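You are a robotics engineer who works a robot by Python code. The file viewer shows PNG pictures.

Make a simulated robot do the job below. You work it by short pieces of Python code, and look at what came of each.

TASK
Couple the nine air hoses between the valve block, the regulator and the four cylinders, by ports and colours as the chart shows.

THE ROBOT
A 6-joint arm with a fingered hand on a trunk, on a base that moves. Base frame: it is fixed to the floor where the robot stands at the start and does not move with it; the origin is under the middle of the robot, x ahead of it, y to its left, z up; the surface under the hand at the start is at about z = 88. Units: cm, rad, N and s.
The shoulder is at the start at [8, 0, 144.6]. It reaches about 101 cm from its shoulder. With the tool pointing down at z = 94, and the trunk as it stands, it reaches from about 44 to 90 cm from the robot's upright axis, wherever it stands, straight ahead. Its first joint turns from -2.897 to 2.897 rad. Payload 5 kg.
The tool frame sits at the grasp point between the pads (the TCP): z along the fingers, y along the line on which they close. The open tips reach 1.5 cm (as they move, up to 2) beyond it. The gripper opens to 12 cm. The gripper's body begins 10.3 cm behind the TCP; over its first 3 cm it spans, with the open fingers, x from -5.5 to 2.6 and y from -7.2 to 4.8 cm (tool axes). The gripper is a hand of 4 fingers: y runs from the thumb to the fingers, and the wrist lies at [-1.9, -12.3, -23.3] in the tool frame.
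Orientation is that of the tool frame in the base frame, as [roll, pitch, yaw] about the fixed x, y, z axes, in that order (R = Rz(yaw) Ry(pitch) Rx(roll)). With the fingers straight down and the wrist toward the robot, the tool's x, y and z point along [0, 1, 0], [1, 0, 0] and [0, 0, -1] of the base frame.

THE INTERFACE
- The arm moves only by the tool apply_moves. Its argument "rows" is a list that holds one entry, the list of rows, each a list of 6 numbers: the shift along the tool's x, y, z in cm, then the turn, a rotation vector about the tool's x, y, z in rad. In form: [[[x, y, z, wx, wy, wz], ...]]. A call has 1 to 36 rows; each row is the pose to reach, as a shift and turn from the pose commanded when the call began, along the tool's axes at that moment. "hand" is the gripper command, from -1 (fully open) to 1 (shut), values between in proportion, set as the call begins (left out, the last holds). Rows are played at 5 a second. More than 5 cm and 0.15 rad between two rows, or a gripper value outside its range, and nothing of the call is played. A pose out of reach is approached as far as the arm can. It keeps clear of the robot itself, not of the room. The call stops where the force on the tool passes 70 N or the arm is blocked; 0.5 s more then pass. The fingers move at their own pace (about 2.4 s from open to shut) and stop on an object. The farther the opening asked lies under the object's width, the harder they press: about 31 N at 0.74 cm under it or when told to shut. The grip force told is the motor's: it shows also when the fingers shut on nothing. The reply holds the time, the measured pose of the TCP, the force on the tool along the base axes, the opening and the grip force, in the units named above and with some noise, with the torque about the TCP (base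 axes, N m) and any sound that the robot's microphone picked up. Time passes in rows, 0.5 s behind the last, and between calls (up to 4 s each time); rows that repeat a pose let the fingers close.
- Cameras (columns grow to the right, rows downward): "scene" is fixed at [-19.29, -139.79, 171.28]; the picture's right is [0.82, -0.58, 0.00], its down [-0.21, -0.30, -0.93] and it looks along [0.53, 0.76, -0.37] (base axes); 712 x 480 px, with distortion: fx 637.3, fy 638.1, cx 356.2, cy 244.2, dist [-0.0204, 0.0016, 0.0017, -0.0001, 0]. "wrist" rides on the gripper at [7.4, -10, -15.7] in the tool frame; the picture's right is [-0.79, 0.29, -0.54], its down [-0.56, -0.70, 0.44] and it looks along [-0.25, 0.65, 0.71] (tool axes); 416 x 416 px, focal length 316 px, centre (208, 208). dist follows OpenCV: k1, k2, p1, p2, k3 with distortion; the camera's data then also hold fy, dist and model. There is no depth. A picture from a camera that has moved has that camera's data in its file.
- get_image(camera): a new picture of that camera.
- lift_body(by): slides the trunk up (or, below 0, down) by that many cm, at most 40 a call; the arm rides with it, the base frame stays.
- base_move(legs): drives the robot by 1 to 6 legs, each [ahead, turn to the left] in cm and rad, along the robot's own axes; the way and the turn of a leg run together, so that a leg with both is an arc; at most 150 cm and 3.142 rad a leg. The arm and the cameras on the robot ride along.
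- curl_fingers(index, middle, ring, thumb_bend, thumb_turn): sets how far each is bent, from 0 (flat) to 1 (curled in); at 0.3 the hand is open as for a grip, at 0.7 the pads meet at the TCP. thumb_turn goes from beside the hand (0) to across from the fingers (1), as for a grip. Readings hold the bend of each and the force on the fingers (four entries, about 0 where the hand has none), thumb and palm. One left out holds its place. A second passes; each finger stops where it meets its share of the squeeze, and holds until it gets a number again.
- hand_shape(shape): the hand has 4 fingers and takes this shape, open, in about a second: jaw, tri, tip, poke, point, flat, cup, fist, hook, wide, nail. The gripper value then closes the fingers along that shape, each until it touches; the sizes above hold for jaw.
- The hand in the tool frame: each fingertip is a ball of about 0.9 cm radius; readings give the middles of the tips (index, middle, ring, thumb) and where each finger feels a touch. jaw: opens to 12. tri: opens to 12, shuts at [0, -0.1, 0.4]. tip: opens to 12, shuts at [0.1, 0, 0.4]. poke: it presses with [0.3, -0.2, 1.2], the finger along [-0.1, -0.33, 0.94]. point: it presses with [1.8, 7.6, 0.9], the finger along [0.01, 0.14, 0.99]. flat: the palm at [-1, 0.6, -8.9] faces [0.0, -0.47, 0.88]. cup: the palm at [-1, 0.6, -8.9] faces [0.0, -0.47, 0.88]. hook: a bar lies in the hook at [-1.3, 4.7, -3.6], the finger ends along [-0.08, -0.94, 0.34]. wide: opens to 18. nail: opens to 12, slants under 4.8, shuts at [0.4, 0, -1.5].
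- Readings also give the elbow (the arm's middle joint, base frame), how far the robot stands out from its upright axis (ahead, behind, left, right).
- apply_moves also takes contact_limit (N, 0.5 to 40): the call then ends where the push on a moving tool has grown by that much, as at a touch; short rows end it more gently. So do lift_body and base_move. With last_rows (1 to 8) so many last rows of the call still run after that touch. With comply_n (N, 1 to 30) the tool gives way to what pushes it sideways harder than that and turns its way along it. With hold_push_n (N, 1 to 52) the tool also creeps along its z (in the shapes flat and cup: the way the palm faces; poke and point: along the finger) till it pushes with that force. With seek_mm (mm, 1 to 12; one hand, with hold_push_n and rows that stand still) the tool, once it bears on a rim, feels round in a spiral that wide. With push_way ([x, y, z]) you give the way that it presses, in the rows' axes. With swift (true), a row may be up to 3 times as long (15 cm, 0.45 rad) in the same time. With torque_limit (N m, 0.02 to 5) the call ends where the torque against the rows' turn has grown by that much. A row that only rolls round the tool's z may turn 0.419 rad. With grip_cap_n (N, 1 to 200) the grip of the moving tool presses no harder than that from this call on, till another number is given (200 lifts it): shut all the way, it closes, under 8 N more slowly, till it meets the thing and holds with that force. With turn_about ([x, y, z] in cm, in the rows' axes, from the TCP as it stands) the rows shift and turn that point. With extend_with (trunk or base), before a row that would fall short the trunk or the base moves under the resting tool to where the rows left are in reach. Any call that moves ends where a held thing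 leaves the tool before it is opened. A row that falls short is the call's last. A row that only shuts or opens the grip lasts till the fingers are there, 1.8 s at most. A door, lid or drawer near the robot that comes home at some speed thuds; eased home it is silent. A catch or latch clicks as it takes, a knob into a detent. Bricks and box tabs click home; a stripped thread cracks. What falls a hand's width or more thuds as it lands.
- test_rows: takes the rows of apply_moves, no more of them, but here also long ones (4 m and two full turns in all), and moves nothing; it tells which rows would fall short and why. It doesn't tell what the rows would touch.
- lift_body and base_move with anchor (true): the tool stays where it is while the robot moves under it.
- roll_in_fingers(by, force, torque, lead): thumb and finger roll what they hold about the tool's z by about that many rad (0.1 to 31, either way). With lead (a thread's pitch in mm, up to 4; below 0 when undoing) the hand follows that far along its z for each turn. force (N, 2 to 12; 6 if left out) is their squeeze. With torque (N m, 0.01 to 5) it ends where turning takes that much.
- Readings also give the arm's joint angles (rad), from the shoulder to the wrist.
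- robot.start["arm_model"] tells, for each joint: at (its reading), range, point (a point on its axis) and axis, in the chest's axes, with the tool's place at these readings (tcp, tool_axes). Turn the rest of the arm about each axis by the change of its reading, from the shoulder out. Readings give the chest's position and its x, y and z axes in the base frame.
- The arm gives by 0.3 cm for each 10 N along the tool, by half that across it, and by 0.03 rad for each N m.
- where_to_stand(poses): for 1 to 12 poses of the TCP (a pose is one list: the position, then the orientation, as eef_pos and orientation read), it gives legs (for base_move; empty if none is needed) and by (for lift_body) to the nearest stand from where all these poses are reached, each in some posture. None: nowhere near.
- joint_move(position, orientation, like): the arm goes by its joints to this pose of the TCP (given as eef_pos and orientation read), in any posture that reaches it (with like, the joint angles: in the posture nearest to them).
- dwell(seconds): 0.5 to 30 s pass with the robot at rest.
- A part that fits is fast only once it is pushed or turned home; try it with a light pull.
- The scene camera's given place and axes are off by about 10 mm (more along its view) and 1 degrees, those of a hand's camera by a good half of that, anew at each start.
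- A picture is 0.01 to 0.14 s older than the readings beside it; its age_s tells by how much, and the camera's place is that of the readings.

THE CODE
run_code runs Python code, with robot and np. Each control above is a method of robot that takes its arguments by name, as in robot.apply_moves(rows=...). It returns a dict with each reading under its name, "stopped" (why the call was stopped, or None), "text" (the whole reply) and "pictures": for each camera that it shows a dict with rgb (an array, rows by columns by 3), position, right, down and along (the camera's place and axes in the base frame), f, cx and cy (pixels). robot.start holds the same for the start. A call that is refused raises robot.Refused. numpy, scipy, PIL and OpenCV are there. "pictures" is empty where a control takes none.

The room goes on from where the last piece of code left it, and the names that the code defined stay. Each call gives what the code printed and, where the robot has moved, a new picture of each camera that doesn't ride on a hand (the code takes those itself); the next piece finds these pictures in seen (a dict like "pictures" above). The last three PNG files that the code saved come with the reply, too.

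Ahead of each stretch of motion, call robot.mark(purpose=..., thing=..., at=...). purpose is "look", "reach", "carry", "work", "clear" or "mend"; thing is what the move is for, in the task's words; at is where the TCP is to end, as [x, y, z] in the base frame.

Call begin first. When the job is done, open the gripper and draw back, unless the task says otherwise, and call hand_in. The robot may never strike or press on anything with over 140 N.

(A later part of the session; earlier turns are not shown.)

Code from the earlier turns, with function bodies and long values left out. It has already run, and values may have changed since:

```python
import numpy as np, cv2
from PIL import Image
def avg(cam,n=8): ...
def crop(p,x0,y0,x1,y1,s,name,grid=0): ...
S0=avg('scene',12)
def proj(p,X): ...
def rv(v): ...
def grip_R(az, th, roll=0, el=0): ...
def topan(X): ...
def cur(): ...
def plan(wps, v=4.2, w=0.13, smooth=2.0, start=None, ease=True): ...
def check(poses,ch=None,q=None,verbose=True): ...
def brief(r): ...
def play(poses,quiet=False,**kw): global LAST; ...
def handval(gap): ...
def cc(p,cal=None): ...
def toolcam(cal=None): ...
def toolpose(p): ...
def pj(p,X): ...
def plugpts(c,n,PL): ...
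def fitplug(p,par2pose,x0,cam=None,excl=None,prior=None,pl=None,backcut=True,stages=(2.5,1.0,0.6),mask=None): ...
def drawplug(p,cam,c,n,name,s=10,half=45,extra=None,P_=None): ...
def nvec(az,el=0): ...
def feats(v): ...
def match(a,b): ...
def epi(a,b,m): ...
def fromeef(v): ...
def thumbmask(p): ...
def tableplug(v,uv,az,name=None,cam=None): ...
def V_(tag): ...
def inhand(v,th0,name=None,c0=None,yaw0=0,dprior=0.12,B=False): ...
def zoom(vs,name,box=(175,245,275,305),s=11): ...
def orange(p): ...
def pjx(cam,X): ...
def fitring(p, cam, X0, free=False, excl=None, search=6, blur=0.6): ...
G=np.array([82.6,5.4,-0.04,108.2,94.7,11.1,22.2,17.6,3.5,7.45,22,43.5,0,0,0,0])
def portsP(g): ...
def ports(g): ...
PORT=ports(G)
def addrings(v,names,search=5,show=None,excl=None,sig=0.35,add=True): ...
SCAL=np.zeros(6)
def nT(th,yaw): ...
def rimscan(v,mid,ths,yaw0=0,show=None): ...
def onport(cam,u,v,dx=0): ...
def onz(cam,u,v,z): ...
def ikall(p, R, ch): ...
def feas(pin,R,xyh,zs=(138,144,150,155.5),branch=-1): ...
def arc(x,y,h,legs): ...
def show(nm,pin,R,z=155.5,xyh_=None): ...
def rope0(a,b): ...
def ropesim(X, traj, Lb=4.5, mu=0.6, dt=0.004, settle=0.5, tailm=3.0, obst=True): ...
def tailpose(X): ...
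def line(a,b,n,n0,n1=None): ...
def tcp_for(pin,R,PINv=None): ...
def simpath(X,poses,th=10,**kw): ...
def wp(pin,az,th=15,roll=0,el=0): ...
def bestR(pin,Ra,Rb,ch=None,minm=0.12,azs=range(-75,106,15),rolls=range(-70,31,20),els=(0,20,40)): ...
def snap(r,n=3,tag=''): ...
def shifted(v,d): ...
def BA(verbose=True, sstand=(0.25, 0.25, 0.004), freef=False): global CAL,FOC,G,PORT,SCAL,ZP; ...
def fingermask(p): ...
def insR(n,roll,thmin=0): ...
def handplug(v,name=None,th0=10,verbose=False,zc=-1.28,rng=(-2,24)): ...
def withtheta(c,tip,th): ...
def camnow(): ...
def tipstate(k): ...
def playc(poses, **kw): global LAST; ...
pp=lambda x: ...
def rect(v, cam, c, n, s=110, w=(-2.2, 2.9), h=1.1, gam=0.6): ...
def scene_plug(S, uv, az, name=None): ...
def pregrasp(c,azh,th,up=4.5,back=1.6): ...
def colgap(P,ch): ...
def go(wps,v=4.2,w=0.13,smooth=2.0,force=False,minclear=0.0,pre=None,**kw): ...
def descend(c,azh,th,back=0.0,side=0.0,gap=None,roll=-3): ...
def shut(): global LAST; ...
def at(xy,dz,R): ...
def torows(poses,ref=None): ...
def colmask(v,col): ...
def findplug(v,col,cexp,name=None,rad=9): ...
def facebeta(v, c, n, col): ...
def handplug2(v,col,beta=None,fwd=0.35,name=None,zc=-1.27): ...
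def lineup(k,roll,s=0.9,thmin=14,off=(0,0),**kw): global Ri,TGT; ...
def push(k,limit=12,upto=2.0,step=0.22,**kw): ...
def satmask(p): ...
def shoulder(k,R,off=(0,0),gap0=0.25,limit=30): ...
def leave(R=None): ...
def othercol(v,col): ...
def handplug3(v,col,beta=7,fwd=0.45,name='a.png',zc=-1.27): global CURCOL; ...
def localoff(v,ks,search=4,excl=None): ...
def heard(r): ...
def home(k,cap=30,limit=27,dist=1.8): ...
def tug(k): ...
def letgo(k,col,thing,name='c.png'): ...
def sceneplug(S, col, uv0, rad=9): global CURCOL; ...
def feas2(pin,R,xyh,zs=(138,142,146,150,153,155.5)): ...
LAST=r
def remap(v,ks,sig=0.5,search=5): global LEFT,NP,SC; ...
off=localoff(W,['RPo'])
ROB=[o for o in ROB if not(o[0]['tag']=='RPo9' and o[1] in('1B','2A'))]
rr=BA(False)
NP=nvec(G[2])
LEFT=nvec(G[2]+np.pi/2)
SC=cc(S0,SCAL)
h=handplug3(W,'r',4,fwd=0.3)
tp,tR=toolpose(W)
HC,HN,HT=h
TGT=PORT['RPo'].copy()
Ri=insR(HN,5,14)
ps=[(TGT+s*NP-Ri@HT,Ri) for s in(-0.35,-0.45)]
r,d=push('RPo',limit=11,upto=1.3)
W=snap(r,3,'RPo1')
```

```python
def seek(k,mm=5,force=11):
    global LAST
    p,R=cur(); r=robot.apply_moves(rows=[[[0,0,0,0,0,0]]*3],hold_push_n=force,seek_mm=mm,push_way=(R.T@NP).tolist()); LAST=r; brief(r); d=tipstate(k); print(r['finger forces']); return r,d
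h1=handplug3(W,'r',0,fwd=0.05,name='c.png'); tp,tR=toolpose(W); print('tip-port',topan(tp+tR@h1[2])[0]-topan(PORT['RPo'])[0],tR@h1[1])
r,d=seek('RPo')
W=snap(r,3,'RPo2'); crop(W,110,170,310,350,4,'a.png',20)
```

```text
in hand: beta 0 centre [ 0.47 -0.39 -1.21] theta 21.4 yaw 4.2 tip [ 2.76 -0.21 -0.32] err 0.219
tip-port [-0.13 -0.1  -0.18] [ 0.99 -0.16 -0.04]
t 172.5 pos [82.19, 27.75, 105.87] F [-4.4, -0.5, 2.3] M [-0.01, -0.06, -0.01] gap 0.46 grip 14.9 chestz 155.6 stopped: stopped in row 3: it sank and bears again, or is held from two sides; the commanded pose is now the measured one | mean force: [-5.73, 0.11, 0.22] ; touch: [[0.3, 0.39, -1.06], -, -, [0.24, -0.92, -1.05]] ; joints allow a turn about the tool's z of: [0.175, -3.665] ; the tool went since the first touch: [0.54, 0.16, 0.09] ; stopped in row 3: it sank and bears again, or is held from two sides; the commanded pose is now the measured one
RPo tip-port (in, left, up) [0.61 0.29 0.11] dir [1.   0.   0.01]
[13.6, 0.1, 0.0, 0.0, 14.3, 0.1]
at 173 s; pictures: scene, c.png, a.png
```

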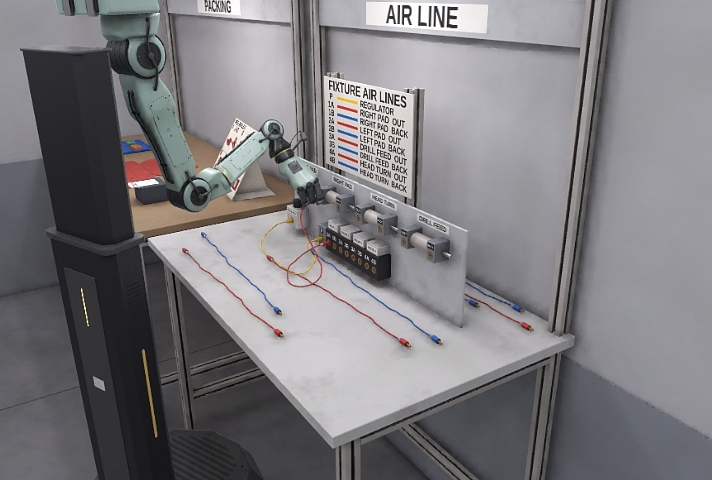

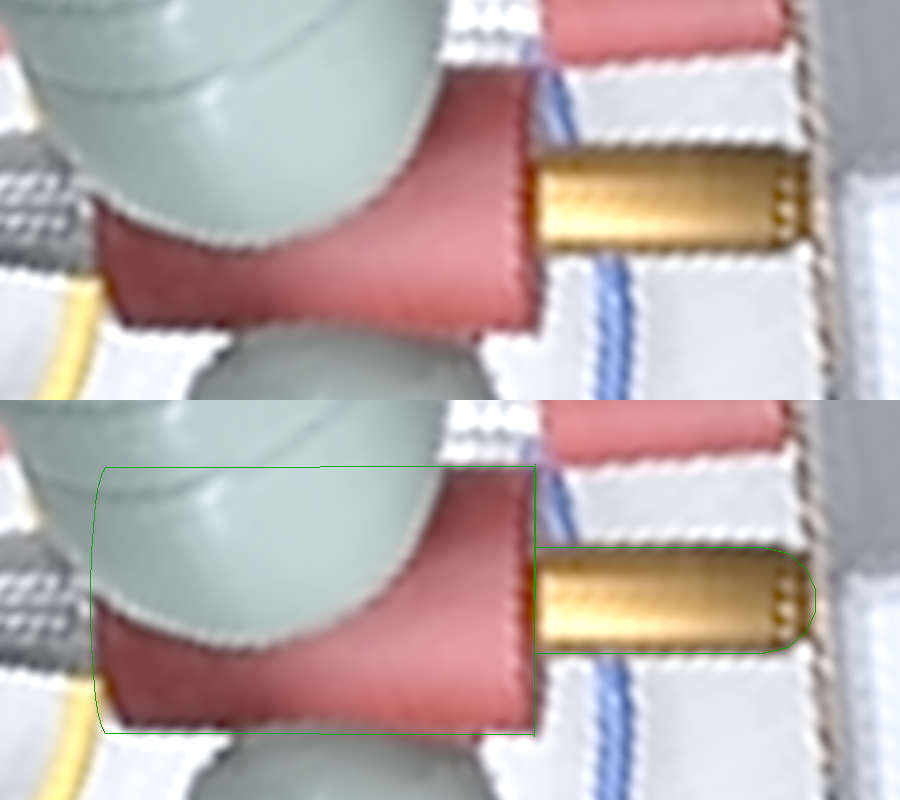

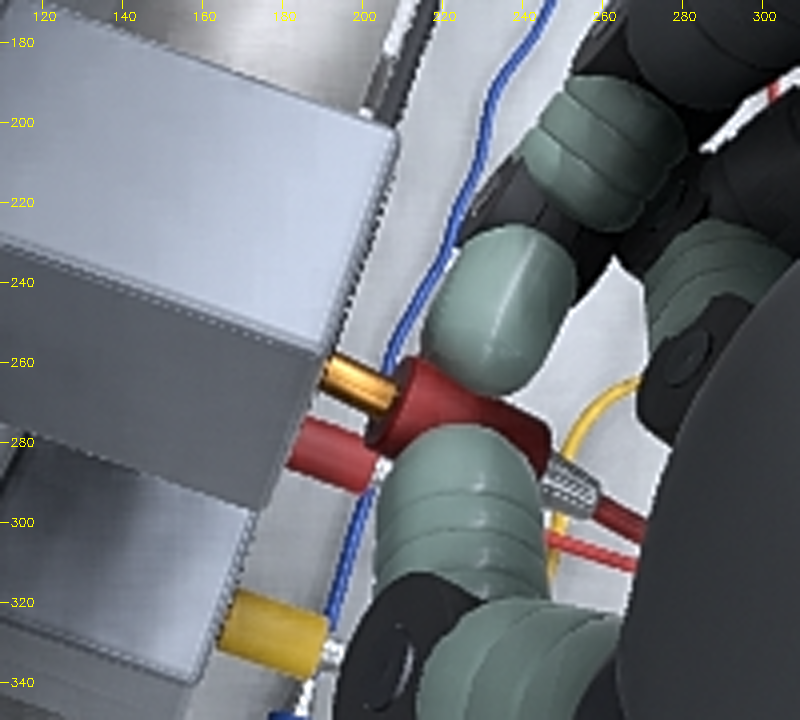

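```python
import inspect, time
print(LAST['text'])
W=snap(LAST,6,'rpo_now')
print(W.keys())
Image.fromarray(np.clip(W['rgb'],0,255).astype(np.uint8)).resize((1040,1040),Image.BICUBIC).save('a.png')
S=avg('scene',4)
Image.fromarray(np.clip(S['rgb'],0,255).astype(np.uint8)).resize((1424,960),Image.BICUBIC).save('b.png')
drawplug(W,cc(W),PORT['RPo']-(1.07+1.1)*NP,NP,'c.png',s=6,half=55)
tipstate('RPo')
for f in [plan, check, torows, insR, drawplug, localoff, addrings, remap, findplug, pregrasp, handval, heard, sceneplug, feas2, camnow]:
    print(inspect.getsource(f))
```

```text
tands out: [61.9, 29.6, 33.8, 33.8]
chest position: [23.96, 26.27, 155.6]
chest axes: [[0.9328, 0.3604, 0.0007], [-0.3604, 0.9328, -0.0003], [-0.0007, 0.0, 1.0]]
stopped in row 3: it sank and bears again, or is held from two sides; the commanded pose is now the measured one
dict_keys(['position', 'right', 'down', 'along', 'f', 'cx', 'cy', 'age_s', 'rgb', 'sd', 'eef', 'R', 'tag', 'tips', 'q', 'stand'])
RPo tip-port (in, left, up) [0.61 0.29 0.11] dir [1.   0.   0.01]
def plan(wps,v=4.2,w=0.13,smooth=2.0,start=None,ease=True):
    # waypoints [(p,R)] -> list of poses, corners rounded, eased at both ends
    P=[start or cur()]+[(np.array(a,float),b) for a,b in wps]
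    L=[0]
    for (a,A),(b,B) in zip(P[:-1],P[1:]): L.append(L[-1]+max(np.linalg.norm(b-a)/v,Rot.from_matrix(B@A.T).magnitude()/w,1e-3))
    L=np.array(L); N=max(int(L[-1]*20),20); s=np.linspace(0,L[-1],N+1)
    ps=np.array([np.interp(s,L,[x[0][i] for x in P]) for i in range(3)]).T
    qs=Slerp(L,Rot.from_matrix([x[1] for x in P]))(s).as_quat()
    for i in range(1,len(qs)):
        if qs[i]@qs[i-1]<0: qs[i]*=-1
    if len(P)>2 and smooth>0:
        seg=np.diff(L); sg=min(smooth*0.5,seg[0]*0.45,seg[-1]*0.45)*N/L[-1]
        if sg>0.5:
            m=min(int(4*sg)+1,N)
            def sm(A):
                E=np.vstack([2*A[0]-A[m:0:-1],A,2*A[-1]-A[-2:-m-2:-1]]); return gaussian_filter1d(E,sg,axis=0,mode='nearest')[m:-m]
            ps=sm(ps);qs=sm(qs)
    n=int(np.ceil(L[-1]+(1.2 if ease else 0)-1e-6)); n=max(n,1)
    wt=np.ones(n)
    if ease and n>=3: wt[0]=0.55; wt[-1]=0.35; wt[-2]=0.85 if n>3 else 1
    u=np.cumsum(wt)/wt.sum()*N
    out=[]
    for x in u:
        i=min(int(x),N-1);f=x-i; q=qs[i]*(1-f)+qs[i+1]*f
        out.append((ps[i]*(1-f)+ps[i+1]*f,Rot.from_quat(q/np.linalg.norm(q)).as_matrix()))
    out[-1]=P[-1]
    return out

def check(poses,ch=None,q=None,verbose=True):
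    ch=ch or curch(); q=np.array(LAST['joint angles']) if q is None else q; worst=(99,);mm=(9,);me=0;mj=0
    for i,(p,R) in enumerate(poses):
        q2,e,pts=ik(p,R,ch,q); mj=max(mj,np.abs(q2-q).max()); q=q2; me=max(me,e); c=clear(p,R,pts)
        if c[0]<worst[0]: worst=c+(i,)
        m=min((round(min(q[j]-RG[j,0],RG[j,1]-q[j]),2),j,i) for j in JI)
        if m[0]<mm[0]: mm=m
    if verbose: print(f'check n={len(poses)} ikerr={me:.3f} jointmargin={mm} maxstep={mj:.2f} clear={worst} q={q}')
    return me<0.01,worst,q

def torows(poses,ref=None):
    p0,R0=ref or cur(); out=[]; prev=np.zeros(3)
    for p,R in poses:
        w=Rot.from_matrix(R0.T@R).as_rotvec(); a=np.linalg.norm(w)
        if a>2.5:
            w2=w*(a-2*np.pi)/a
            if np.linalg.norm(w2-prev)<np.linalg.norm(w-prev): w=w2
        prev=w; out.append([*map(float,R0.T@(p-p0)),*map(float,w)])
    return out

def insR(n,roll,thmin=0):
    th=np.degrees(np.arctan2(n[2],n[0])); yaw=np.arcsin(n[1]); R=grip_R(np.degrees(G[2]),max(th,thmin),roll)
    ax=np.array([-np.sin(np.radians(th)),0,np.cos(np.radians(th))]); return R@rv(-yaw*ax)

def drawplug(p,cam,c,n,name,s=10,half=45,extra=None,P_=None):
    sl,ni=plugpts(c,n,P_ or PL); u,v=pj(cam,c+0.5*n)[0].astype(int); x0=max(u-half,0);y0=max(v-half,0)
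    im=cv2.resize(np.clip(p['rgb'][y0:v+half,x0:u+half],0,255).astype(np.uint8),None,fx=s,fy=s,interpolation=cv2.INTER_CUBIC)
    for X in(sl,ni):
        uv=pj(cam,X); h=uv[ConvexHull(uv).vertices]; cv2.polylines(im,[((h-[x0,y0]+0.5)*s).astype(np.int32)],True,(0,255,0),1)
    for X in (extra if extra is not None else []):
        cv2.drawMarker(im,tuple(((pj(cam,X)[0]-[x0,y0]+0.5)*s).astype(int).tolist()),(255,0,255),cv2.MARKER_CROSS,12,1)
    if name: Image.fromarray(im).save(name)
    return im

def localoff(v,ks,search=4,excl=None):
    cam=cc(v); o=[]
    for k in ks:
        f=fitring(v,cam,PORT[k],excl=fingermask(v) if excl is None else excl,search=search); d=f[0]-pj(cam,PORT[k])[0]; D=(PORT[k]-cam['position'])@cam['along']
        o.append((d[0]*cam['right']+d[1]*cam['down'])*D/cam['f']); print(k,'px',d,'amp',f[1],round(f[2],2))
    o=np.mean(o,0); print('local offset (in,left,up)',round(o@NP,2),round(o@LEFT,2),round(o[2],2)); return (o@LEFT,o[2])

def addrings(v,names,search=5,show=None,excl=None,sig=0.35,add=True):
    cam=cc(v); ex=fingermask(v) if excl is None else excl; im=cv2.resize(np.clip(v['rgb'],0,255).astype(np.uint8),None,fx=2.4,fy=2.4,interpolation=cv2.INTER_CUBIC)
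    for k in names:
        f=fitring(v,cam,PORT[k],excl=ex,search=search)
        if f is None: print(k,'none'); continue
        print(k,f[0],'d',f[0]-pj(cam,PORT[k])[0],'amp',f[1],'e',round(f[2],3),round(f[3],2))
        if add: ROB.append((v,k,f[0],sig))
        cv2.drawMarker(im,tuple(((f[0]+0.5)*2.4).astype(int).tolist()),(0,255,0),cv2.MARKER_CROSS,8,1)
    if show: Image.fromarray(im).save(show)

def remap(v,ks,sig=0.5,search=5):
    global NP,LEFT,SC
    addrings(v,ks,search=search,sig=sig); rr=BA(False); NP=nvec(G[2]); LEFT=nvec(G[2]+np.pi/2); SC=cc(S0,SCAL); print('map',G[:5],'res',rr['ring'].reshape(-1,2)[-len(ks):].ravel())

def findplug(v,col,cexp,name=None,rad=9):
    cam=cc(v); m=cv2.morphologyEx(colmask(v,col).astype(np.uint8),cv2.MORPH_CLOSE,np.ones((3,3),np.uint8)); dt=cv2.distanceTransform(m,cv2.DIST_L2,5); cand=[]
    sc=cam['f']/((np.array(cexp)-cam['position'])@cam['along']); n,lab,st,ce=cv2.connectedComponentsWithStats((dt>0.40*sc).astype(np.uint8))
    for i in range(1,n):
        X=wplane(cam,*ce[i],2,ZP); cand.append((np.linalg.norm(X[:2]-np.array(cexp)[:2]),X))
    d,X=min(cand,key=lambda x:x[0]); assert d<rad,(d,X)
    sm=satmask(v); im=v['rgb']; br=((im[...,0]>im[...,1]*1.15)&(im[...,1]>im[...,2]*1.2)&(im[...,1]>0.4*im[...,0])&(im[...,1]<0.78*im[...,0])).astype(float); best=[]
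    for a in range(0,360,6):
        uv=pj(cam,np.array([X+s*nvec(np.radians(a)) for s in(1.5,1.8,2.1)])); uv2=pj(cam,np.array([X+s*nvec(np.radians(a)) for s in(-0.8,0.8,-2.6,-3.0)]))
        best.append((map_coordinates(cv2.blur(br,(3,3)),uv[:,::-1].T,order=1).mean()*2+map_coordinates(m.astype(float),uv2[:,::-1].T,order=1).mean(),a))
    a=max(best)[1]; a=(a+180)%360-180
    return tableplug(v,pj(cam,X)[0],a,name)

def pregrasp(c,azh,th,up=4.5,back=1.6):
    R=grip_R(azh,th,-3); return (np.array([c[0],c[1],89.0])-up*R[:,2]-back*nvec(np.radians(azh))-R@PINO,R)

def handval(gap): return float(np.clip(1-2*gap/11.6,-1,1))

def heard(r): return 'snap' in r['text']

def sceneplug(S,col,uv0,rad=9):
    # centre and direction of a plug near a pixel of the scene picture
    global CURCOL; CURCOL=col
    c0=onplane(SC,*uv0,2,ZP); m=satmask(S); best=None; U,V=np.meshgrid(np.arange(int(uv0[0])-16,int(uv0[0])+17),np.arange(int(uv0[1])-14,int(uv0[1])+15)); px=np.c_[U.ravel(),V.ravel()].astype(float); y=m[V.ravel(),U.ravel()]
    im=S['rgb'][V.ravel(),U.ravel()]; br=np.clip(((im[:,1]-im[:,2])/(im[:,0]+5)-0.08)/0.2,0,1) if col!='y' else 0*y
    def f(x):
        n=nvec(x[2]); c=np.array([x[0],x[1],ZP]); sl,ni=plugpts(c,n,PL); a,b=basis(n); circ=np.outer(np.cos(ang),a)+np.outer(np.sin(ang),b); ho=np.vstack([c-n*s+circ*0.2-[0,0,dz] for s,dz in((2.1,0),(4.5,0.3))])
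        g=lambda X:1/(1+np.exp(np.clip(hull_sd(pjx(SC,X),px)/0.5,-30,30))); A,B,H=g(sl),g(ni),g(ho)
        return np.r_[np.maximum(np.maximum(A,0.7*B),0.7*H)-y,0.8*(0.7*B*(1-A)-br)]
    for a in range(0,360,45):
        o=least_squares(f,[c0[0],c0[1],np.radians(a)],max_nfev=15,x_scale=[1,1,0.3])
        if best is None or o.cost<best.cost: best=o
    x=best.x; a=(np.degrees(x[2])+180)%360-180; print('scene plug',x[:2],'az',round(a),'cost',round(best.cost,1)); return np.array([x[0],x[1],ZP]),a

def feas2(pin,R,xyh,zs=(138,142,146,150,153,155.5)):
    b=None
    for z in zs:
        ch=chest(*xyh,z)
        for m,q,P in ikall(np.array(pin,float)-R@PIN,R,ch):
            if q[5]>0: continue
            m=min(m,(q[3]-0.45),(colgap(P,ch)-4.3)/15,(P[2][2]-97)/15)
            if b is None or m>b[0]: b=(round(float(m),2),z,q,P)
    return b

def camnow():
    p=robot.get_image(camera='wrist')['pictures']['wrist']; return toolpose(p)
at 173 s; pictures: a.png, b.png, c.png
```

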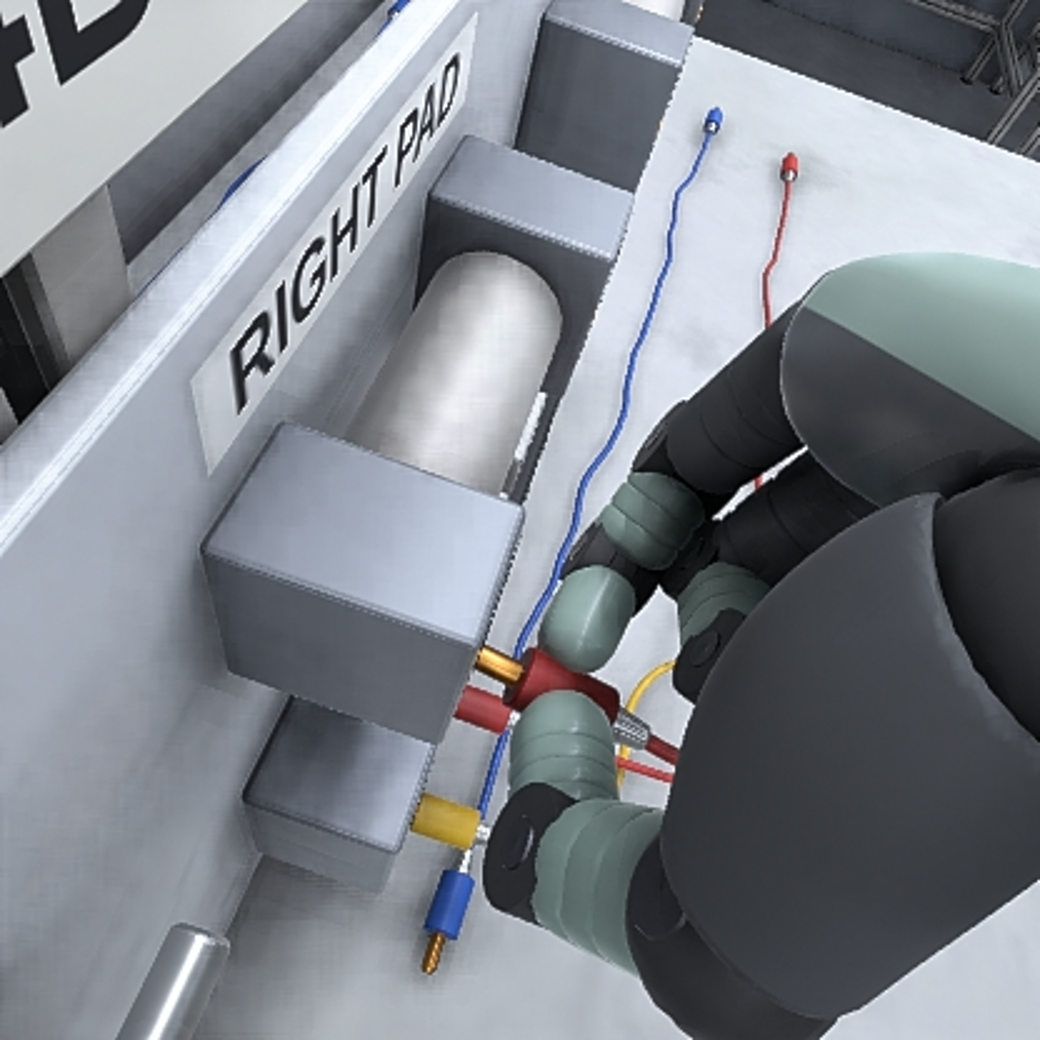

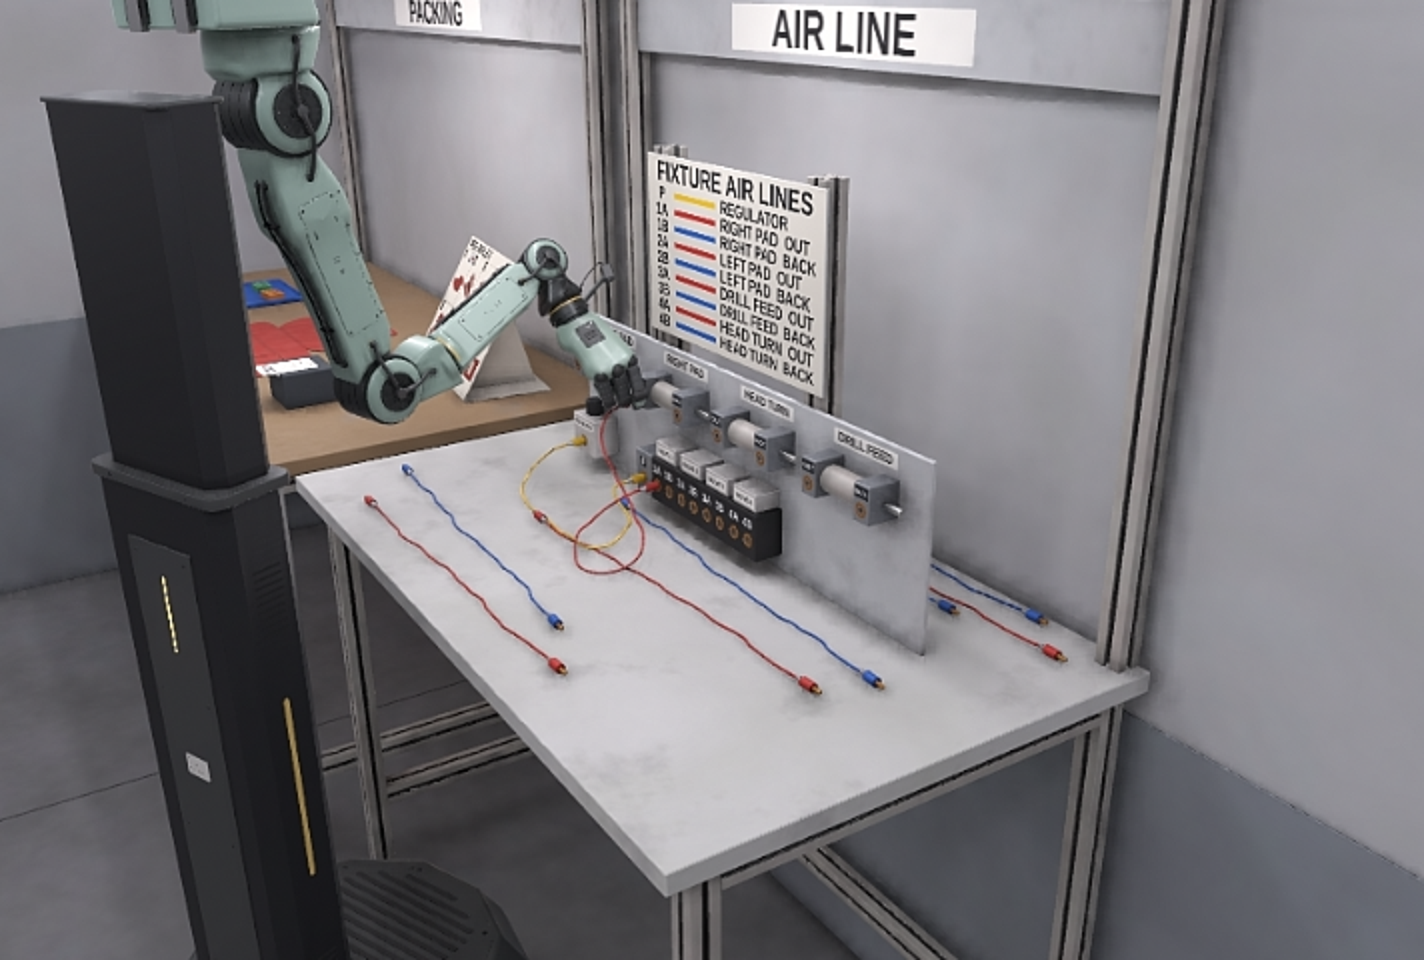

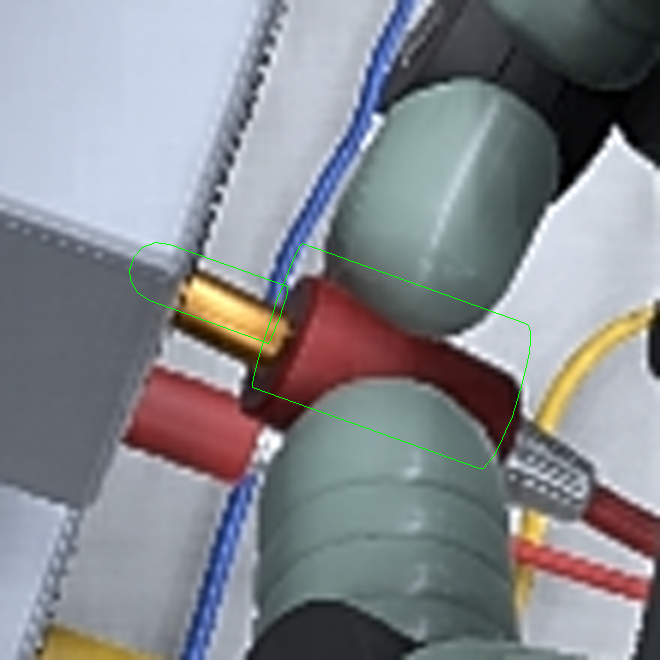

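```python
robot.mark(purpose="work",thing="red hose plug into RIGHT PAD OUT",at=list(cur()[0]+1.0*NP))
p,R=cur()
r=play([(p+s*NP,R) for s in np.arange(0.2,1.01,0.2)],contact_limit=8,grip_cap_n=18)
tipstate('RPo'); print(r['finger forces'],r['fingertips'])
W=snap(r,4,'rpo2'); drawplug(W,cc(W),PORT['RPo']-(1.07+0.6)*NP,NP,'c.png',s=7,half=50)
```

```text
t 173.7 pos [82.23, 27.75, 105.87] F [-4.0, 0.0, 1.4] M [-0.01, -0.04, 0.0] gap 0.42 grip 18.2 chestz 155.6 stopped: stopped in row 3: the force on the tool changed by as much as was asked; the commanded pose now lies on the row's line, as far along as the tool got | touch: [[0.45, 0.42, -1.2], -, -, [0.19, -0.91, -0.86]] ; joints allow a turn about the tool's z of: [0.175, -3.665] ; stopped in row 3: the force on the tool changed by as much as was asked; the commanded pose now lies on the row's line, as far along as the tool got
RPo tip-port (in, left, up) [0.65 0.29 0.12] dir [1.   0.   0.01]
[17.0, 0.1, 0.0, 0.0, 17.8, 0.0] [[0.59, 0.9, -1.51], [-1.04, -0.18, -6.98], [-3.3, -0.55, -7.88], [0.31, -1.55, -1.6]]
at 174 s; pictures: scene, c.png
```

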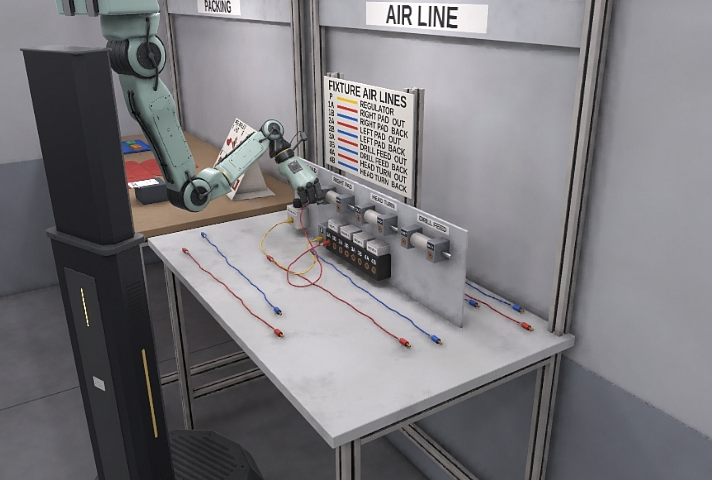

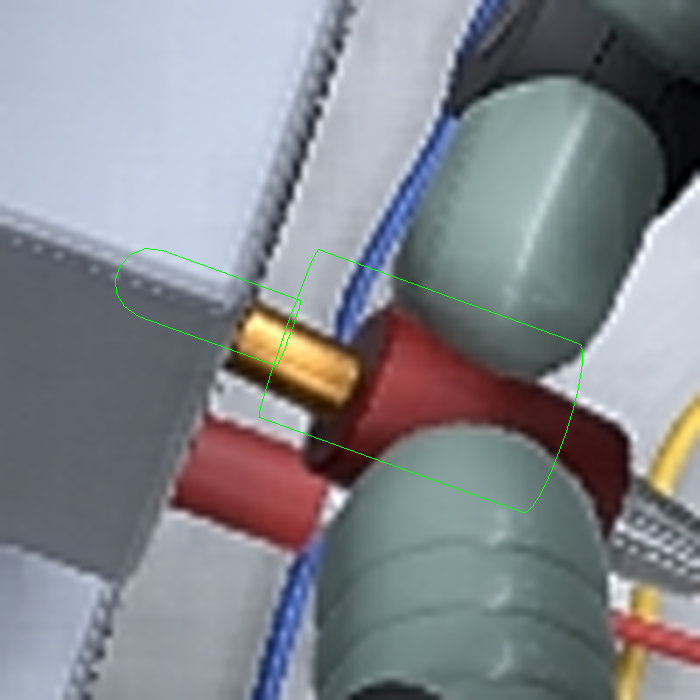

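```python
W=snap(LAST,8,'rpo3')
HC2,HN2,HT2=handplug3(W,'r',17,fwd=0.0)
tp,tR=camnow()
print('old',HC,HN,HT)
print('tip-port',topan(tp+tR@HT2)[0]-topan(PORT['RPo'])[0],'centre-port',topan(tp+tR@HC2)[0]-topan(PORT['RPo'])[0],'dir',rv([0,0,-G[2]])@tR@HN2)
print('cam-port',topan(cc(W)['position'])[0]-topan(PORT['RPo'])[0])
S=avg('scene',8); u,v=proj(SC,PORT['RPo'])[0] if np.ndim(proj(SC,PORT['RPo']))>1 else proj(SC,PORT['RPo']); print(u,v)
u,v=pjx(SC,PORT['RPo'])[0]
im=cv2.resize(np.clip(S['rgb'][int(v)-30:int(v)+30,int(u)-40:int(u)+40]*1.5,0,255).astype(np.uint8),None,fx=12,fy=12,interpolation=cv2.INTER_CUBIC)
cv2.drawMarker(im,(int((u-int(u)+40.5)*12),int((v-int(v)+30.5)*12)),(0,255,0),cv2.MARKER_CROSS,14,1)
Image.fromarray(im).save('b.png')
```

```text
in hand: beta 17 centre [-0.09 -0.51 -1.26] theta 6.6 yaw -0.4 tip [ 2.36 -0.53 -0.97] err 0.257
old [ 0.71 -0.36 -1.15] [ 0.94 -0.05  0.34] [ 3.02 -0.47 -0.31]
tip-port [-0.2   0.36  0.51] centre-port [-2.59  0.49 -0.07] dir [ 0.97 -0.05  0.23]
cam-port [ 0.25  7.53 15.41]
320.1363394502516 197.97047494001035
at 174 s; pictures: a.png, b.png
```

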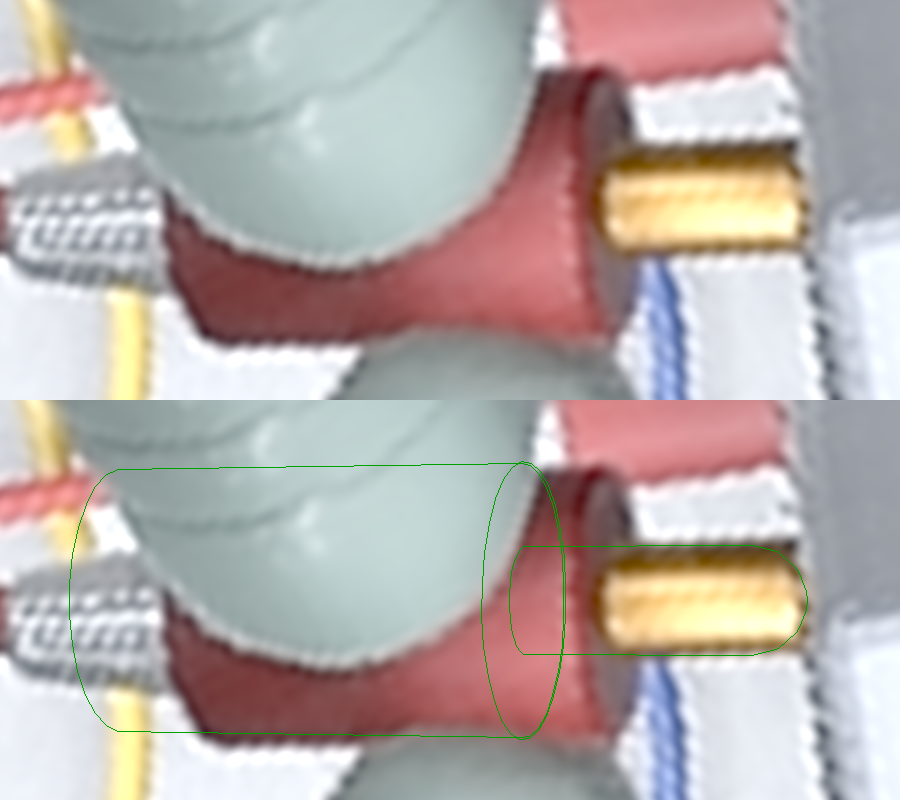

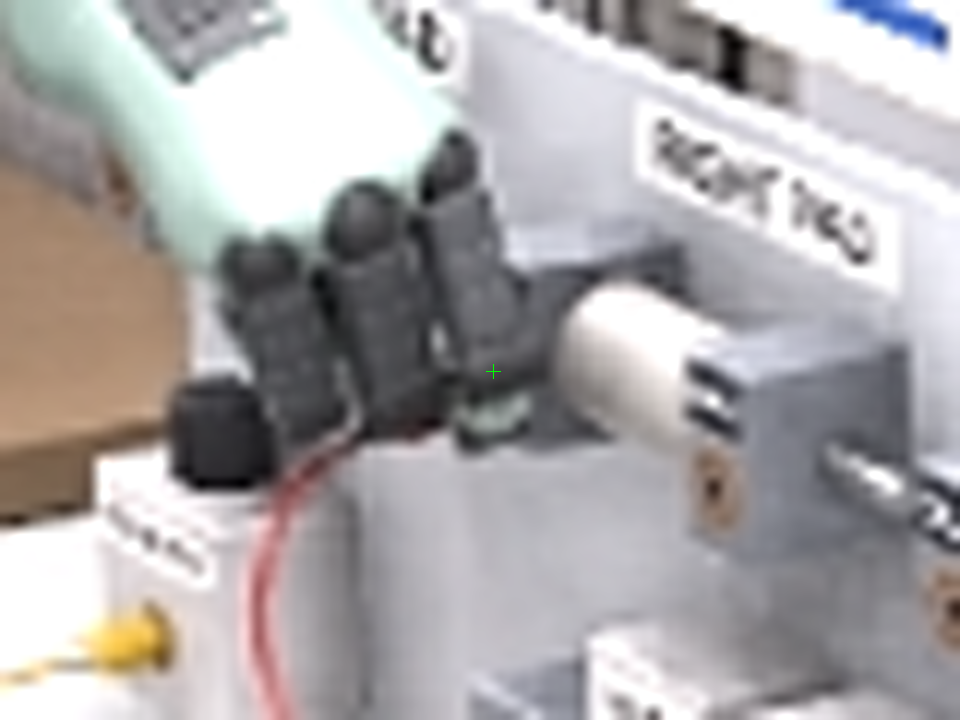

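```python
tipT=HT2+0.33*HN2
p,R=cur(); P0=p+R@tipT
ps=[]
for f in (0.15,0.3,0.45,0.6,0.75,0.9,1.0,1.0,1.0):
    Q=rv(LEFT*0.15*f); R2=Q@R; ps.append((P0-R2@tipT+[0,0,0.18*f],R2))
ok,worst,q=check(ps)
robot.mark(purpose="mend",thing="red hose plug into RIGHT PAD OUT",at=list(ps[-1][0]+0.5*NP))
r=play(ps,hold_push_n=7,push_way=(R.T@NP).tolist())
HC,HN,HT=HC2+0.33*HN2,HN2,tipT
tipstate('RPo'); print(r['finger forces'],r['fingertips'])
W=snap(r,4,'rpo4'); drawplug(W,cc(W),PORT['RPo']-(1.07+0.6)*NP,NP,'c.png',s=7,half=50)
```

```text
check n=9 ikerr=0.000 jointmargin=(np.float64(0.03), 5, 6) maxstep=0.02 clear=(1.7, 'thumb1', 'barrel', 5) q=[ 0.15  0.26  0.    1.79 -0.66 -1.98  1.67]
t 175.7 pos [82.39, 27.81, 106.22] F [-3.8, 0.3, 0.5] M [-0.02, -0.04, 0.02] gap 0.37 grip 18.2 chestz 155.6 stopped: None | mean force: [-3.14, 0.3, -0.52] ; touch: [[0.46, 0.36, -1.01], -, -, [0.3, -0.92, -0.91]] ; joints allow a turn about the tool's z of: [0.0, -3.316]
RPo tip-port (in, left, up) [0.54 0.29 0.65] dir [ 0.99 -0.05  0.08]
[15.7, 0.0, 0.1, 0.0, 16.8, 0.0] [[0.59, 0.9, -1.51], [-1.04, -0.18, -6.98], [-3.3, -0.55, -7.88], [0.41, -1.64, -1.6]]
at 176 s; pictures: scene, c.png
```

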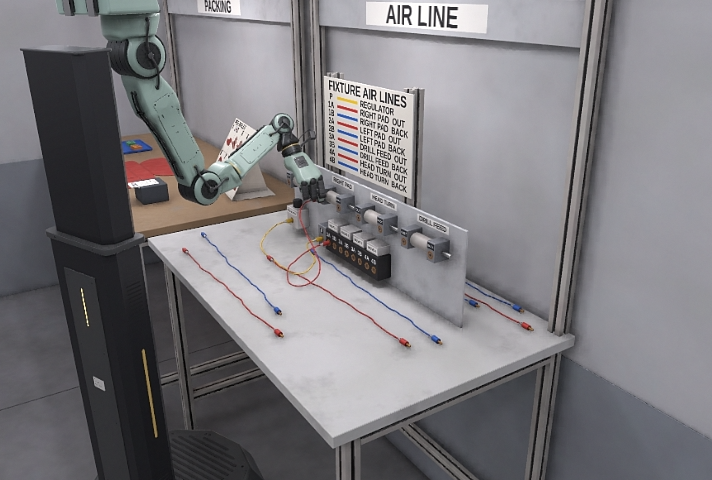

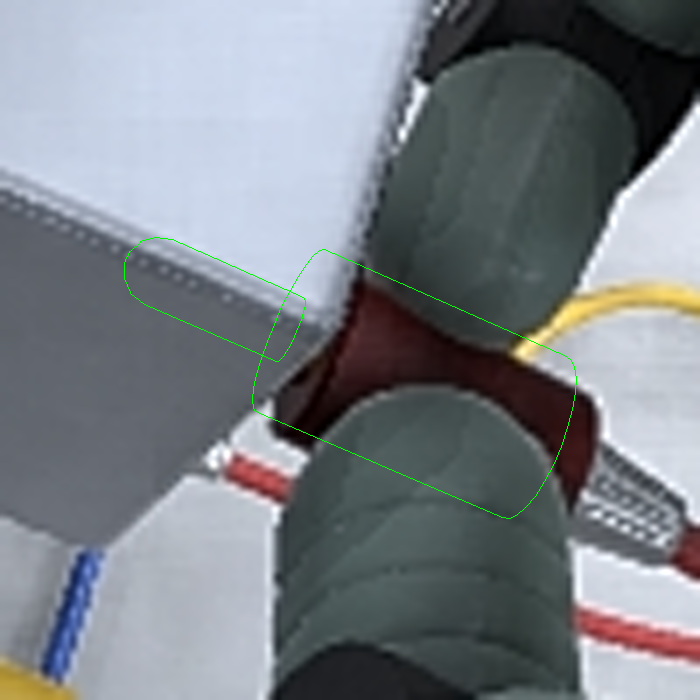

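```python
p,R=cur(); ps=[(p+s*NP,R) for s in np.arange(0.2,1.21,0.2)]
check(ps)
robot.mark(purpose="work",thing="red hose plug into RIGHT PAD OUT",at=list(p+0.8*NP))
r=play(ps,contact_limit=10,grip_cap_n=20)
tipstate('RPo'); print(r['finger forces'],r['fingertips'])
W=snap(r,4,'rpo5'); drawplug(W,cc(W),PORT['RPo']-(1.07+0.6)*NP,NP,'c.png',s=7,half=50)
```

```text
check n=6 ikerr=0.000 jointmargin=(np.float64(0.03), 5, 0) maxstep=0.01 clear=(0.1, 'thumb1', 'barrel', 5) q=[ 0.16  0.3   0.    1.73 -0.66 -1.96  1.68]
t 177.6 pos [82.96, 27.79, 106.22] F [-2.8, 2.8, 1.4] M [-0.02, -0.02, 0.07] gap 0.39 grip 20.5 chestz 155.6 stopped: stopped in row 6: the force on the tool changed by as much as was asked; the commanded pose now lies on the row's line, as far along as the tool got | touch: [[0.46, 0.37, -0.8], -, -, [0.36, -0.89, -0.87]] ; joints allow a turn about the tool's z of: [0.0, -3.491] ; stopped in row 6: the force on the tool changed by as much as was asked; the commanded pose now lies on the row's line, as far along as the tool got
RPo tip-port (in, left, up) [1.09 0.18 0.64] dir [ 0.99 -0.06  0.08]
[19.6, 0.0, 0.0, 0.0, 22.4, 0.0] [[0.73, 1.05, -1.35], [-1.04, -0.18, -6.98], [-3.3, -0.55, -7.88], [0.41, -1.64, -1.6]]
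at 178 s; pictures: scene, c.png
```

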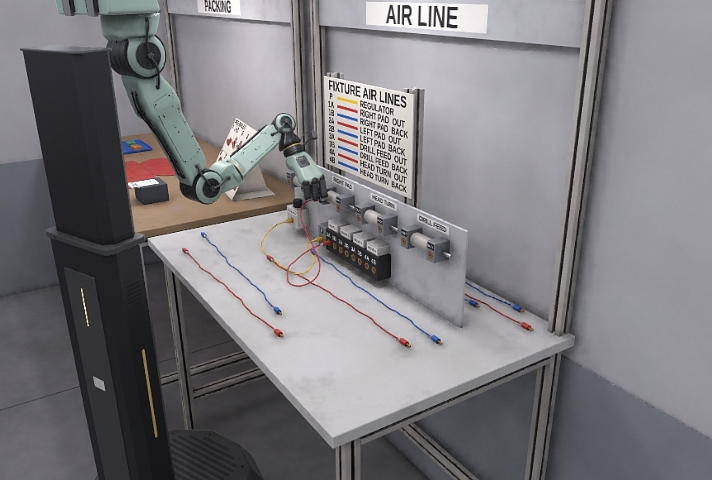

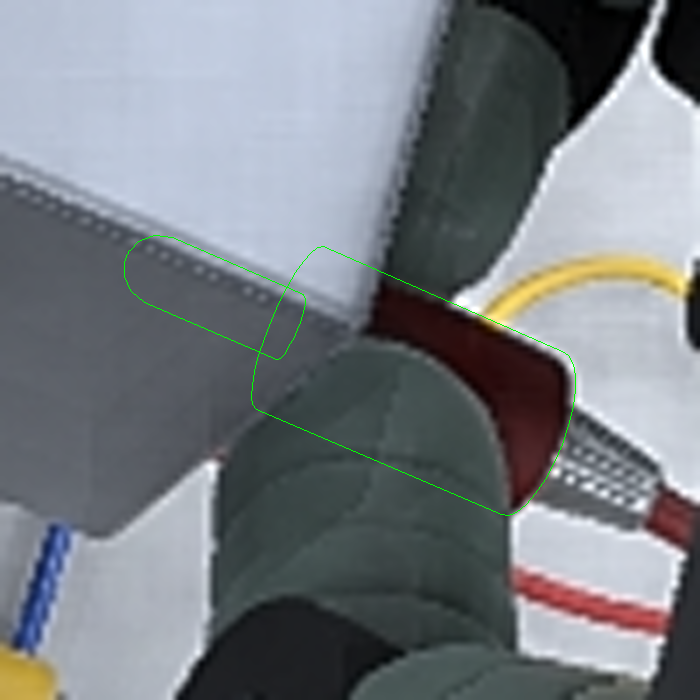

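```python
k='RPo'; off=(0.1,0.15)
ax=PORT[k]+off[0]*LEFT+[0,0,off[1]]; pin=np.array([0.42,-0.3,-1.35]); Rr=grip_R(np.degrees(G[2]),17,7)
at_=lambda s:(ax-s*NP-Rr@pin,Rr); s0=0.6+2.2+0.85
robot.mark(purpose="work",thing="red hose plug into RIGHT PAD OUT",at=list(at_(3.0)[0]))
st=camnow(); ps=[(st[0]-0.1*NP,st[1])]*2+plan([at_(s0)],v=0.7,w=0.05,start=(st[0]-0.1*NP,st[1])); check(ps)
r=playc(ps,hand=handval(2.3))
tp,tR=camnow(); print('pinch',topan(tp+tR@pin)[0]-topan(ax)[0])
W=snap(r,4,'rpo6'); drawplug(W,cc(W),PORT['RPo']-(1.07+0.6)*NP,NP,'c.png',s=6,half=60)
```

```text
check n=7 ikerr=0.000 jointmargin=(np.float64(0.04), 5, 0) maxstep=0.04 clear=(0.9, 'thumb1', 'barrel', 0) q=[ 0.17  0.15  0.    1.92 -0.61 -1.89  1.69]
t 179.6 pos [80.89, 27.9, 106.05] F [1.4, -0.1, -0.1] M [0.01, 0.01, -0.02] gap 2.43 grip 0.1 chestz 155.49 stopped: None | joints allow a turn about the tool's z of: [0.175, -3.491]
pinch [-3.39  0.03  0.16]
at 180 s; pictures: scene, c.png
```

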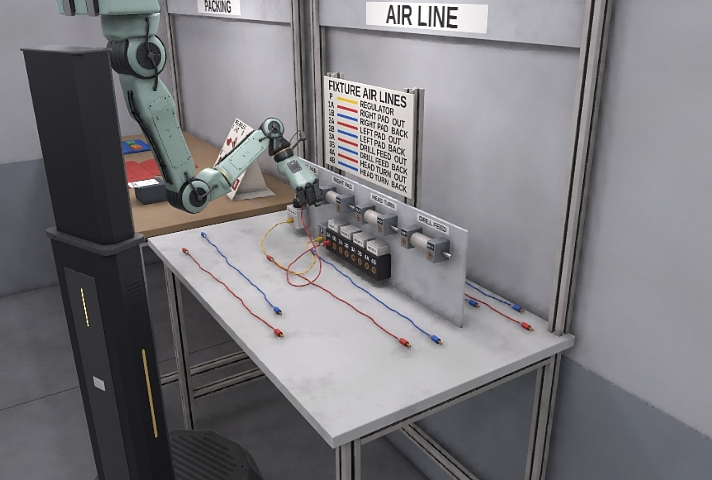

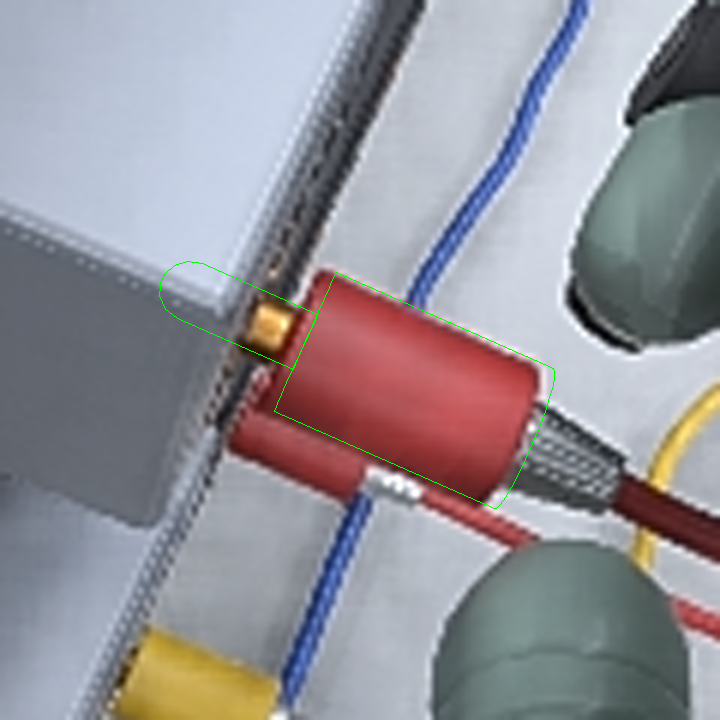

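```python
ax=PORT[k]+[0,0,0.05]; s0=3.5
r=playc([at_(s0)]*4,hand=1.0,grip_cap_n=14); print(r['fingertips'],r['finger forces'])
r=playc([at_(s) for s in np.arange(s0-0.25,s0-2.3,-0.25)],contact_limit=28); tp,tR=camnow(); print('pinch',topan(tp+tR@pin)[0]-topan(ax)[0],r['fingertips'],r['finger forces'],heard(r))
W=snap(r,4,'rpo7'); drawplug(W,cc(W),PORT['RPo']-(1.07)*NP,NP,'c.png',s=6,half=60)
```

```text
t 180.8 pos [80.74, 27.73, 105.62] F [-0.2, -0.1, -0.2] M [0.01, 0.0, -0.03] gap 0.38 grip 7.2 chestz 155.49 stopped: None | mean force: [0.2, 0.22, 0.34] ; touch: [[0.61, 0.0, -1.39], -, -, [0.46, -0.61, -1.46]] ; joints allow a turn about the tool's z of: [0.175, -3.491]
[[0.52, 0.8, -1.52], [-1.26, -0.42, -5.56], [-3.28, -0.79, -6.66], [0.25, -1.54, -1.67]] [0.5, 0.1, 0.0, 0.0, 1.0, 0.0]
t 183.4 pos [81.44, 27.67, 105.76] F [-9.3, 0.9, 0.1] M [-0.02, -0.14, -0.12] gap 0.0 grip 14.6 chestz 155.48 stopped: stopped in row 9: the force on the tool changed by as much as was asked; the commanded pose now lies on the row's line, as far along as the tool got | touch: [[0.76, 0.07, -1.32], -, -, [0.08, -0.6, -1.52]] ; joints allow a turn about the tool's z of: [0.175, -3.491] ; heard: snap ; stopped in row 9: the force on the tool changed by as much as was asked; the commanded pose now lies on the row's line, as far along as the tool got
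pinch [-2.85 -0.05  0.02] [[0.59, 0.7, -1.46], [-1.04, -0.29, -6.92], [-3.26, -0.53, -7.83], [0.05, -1.22, -1.7]] [14.6, 0.0, 0.0, 0.1, 12.2, 0.1] True
at 183 s; pictures: scene, c.png
```

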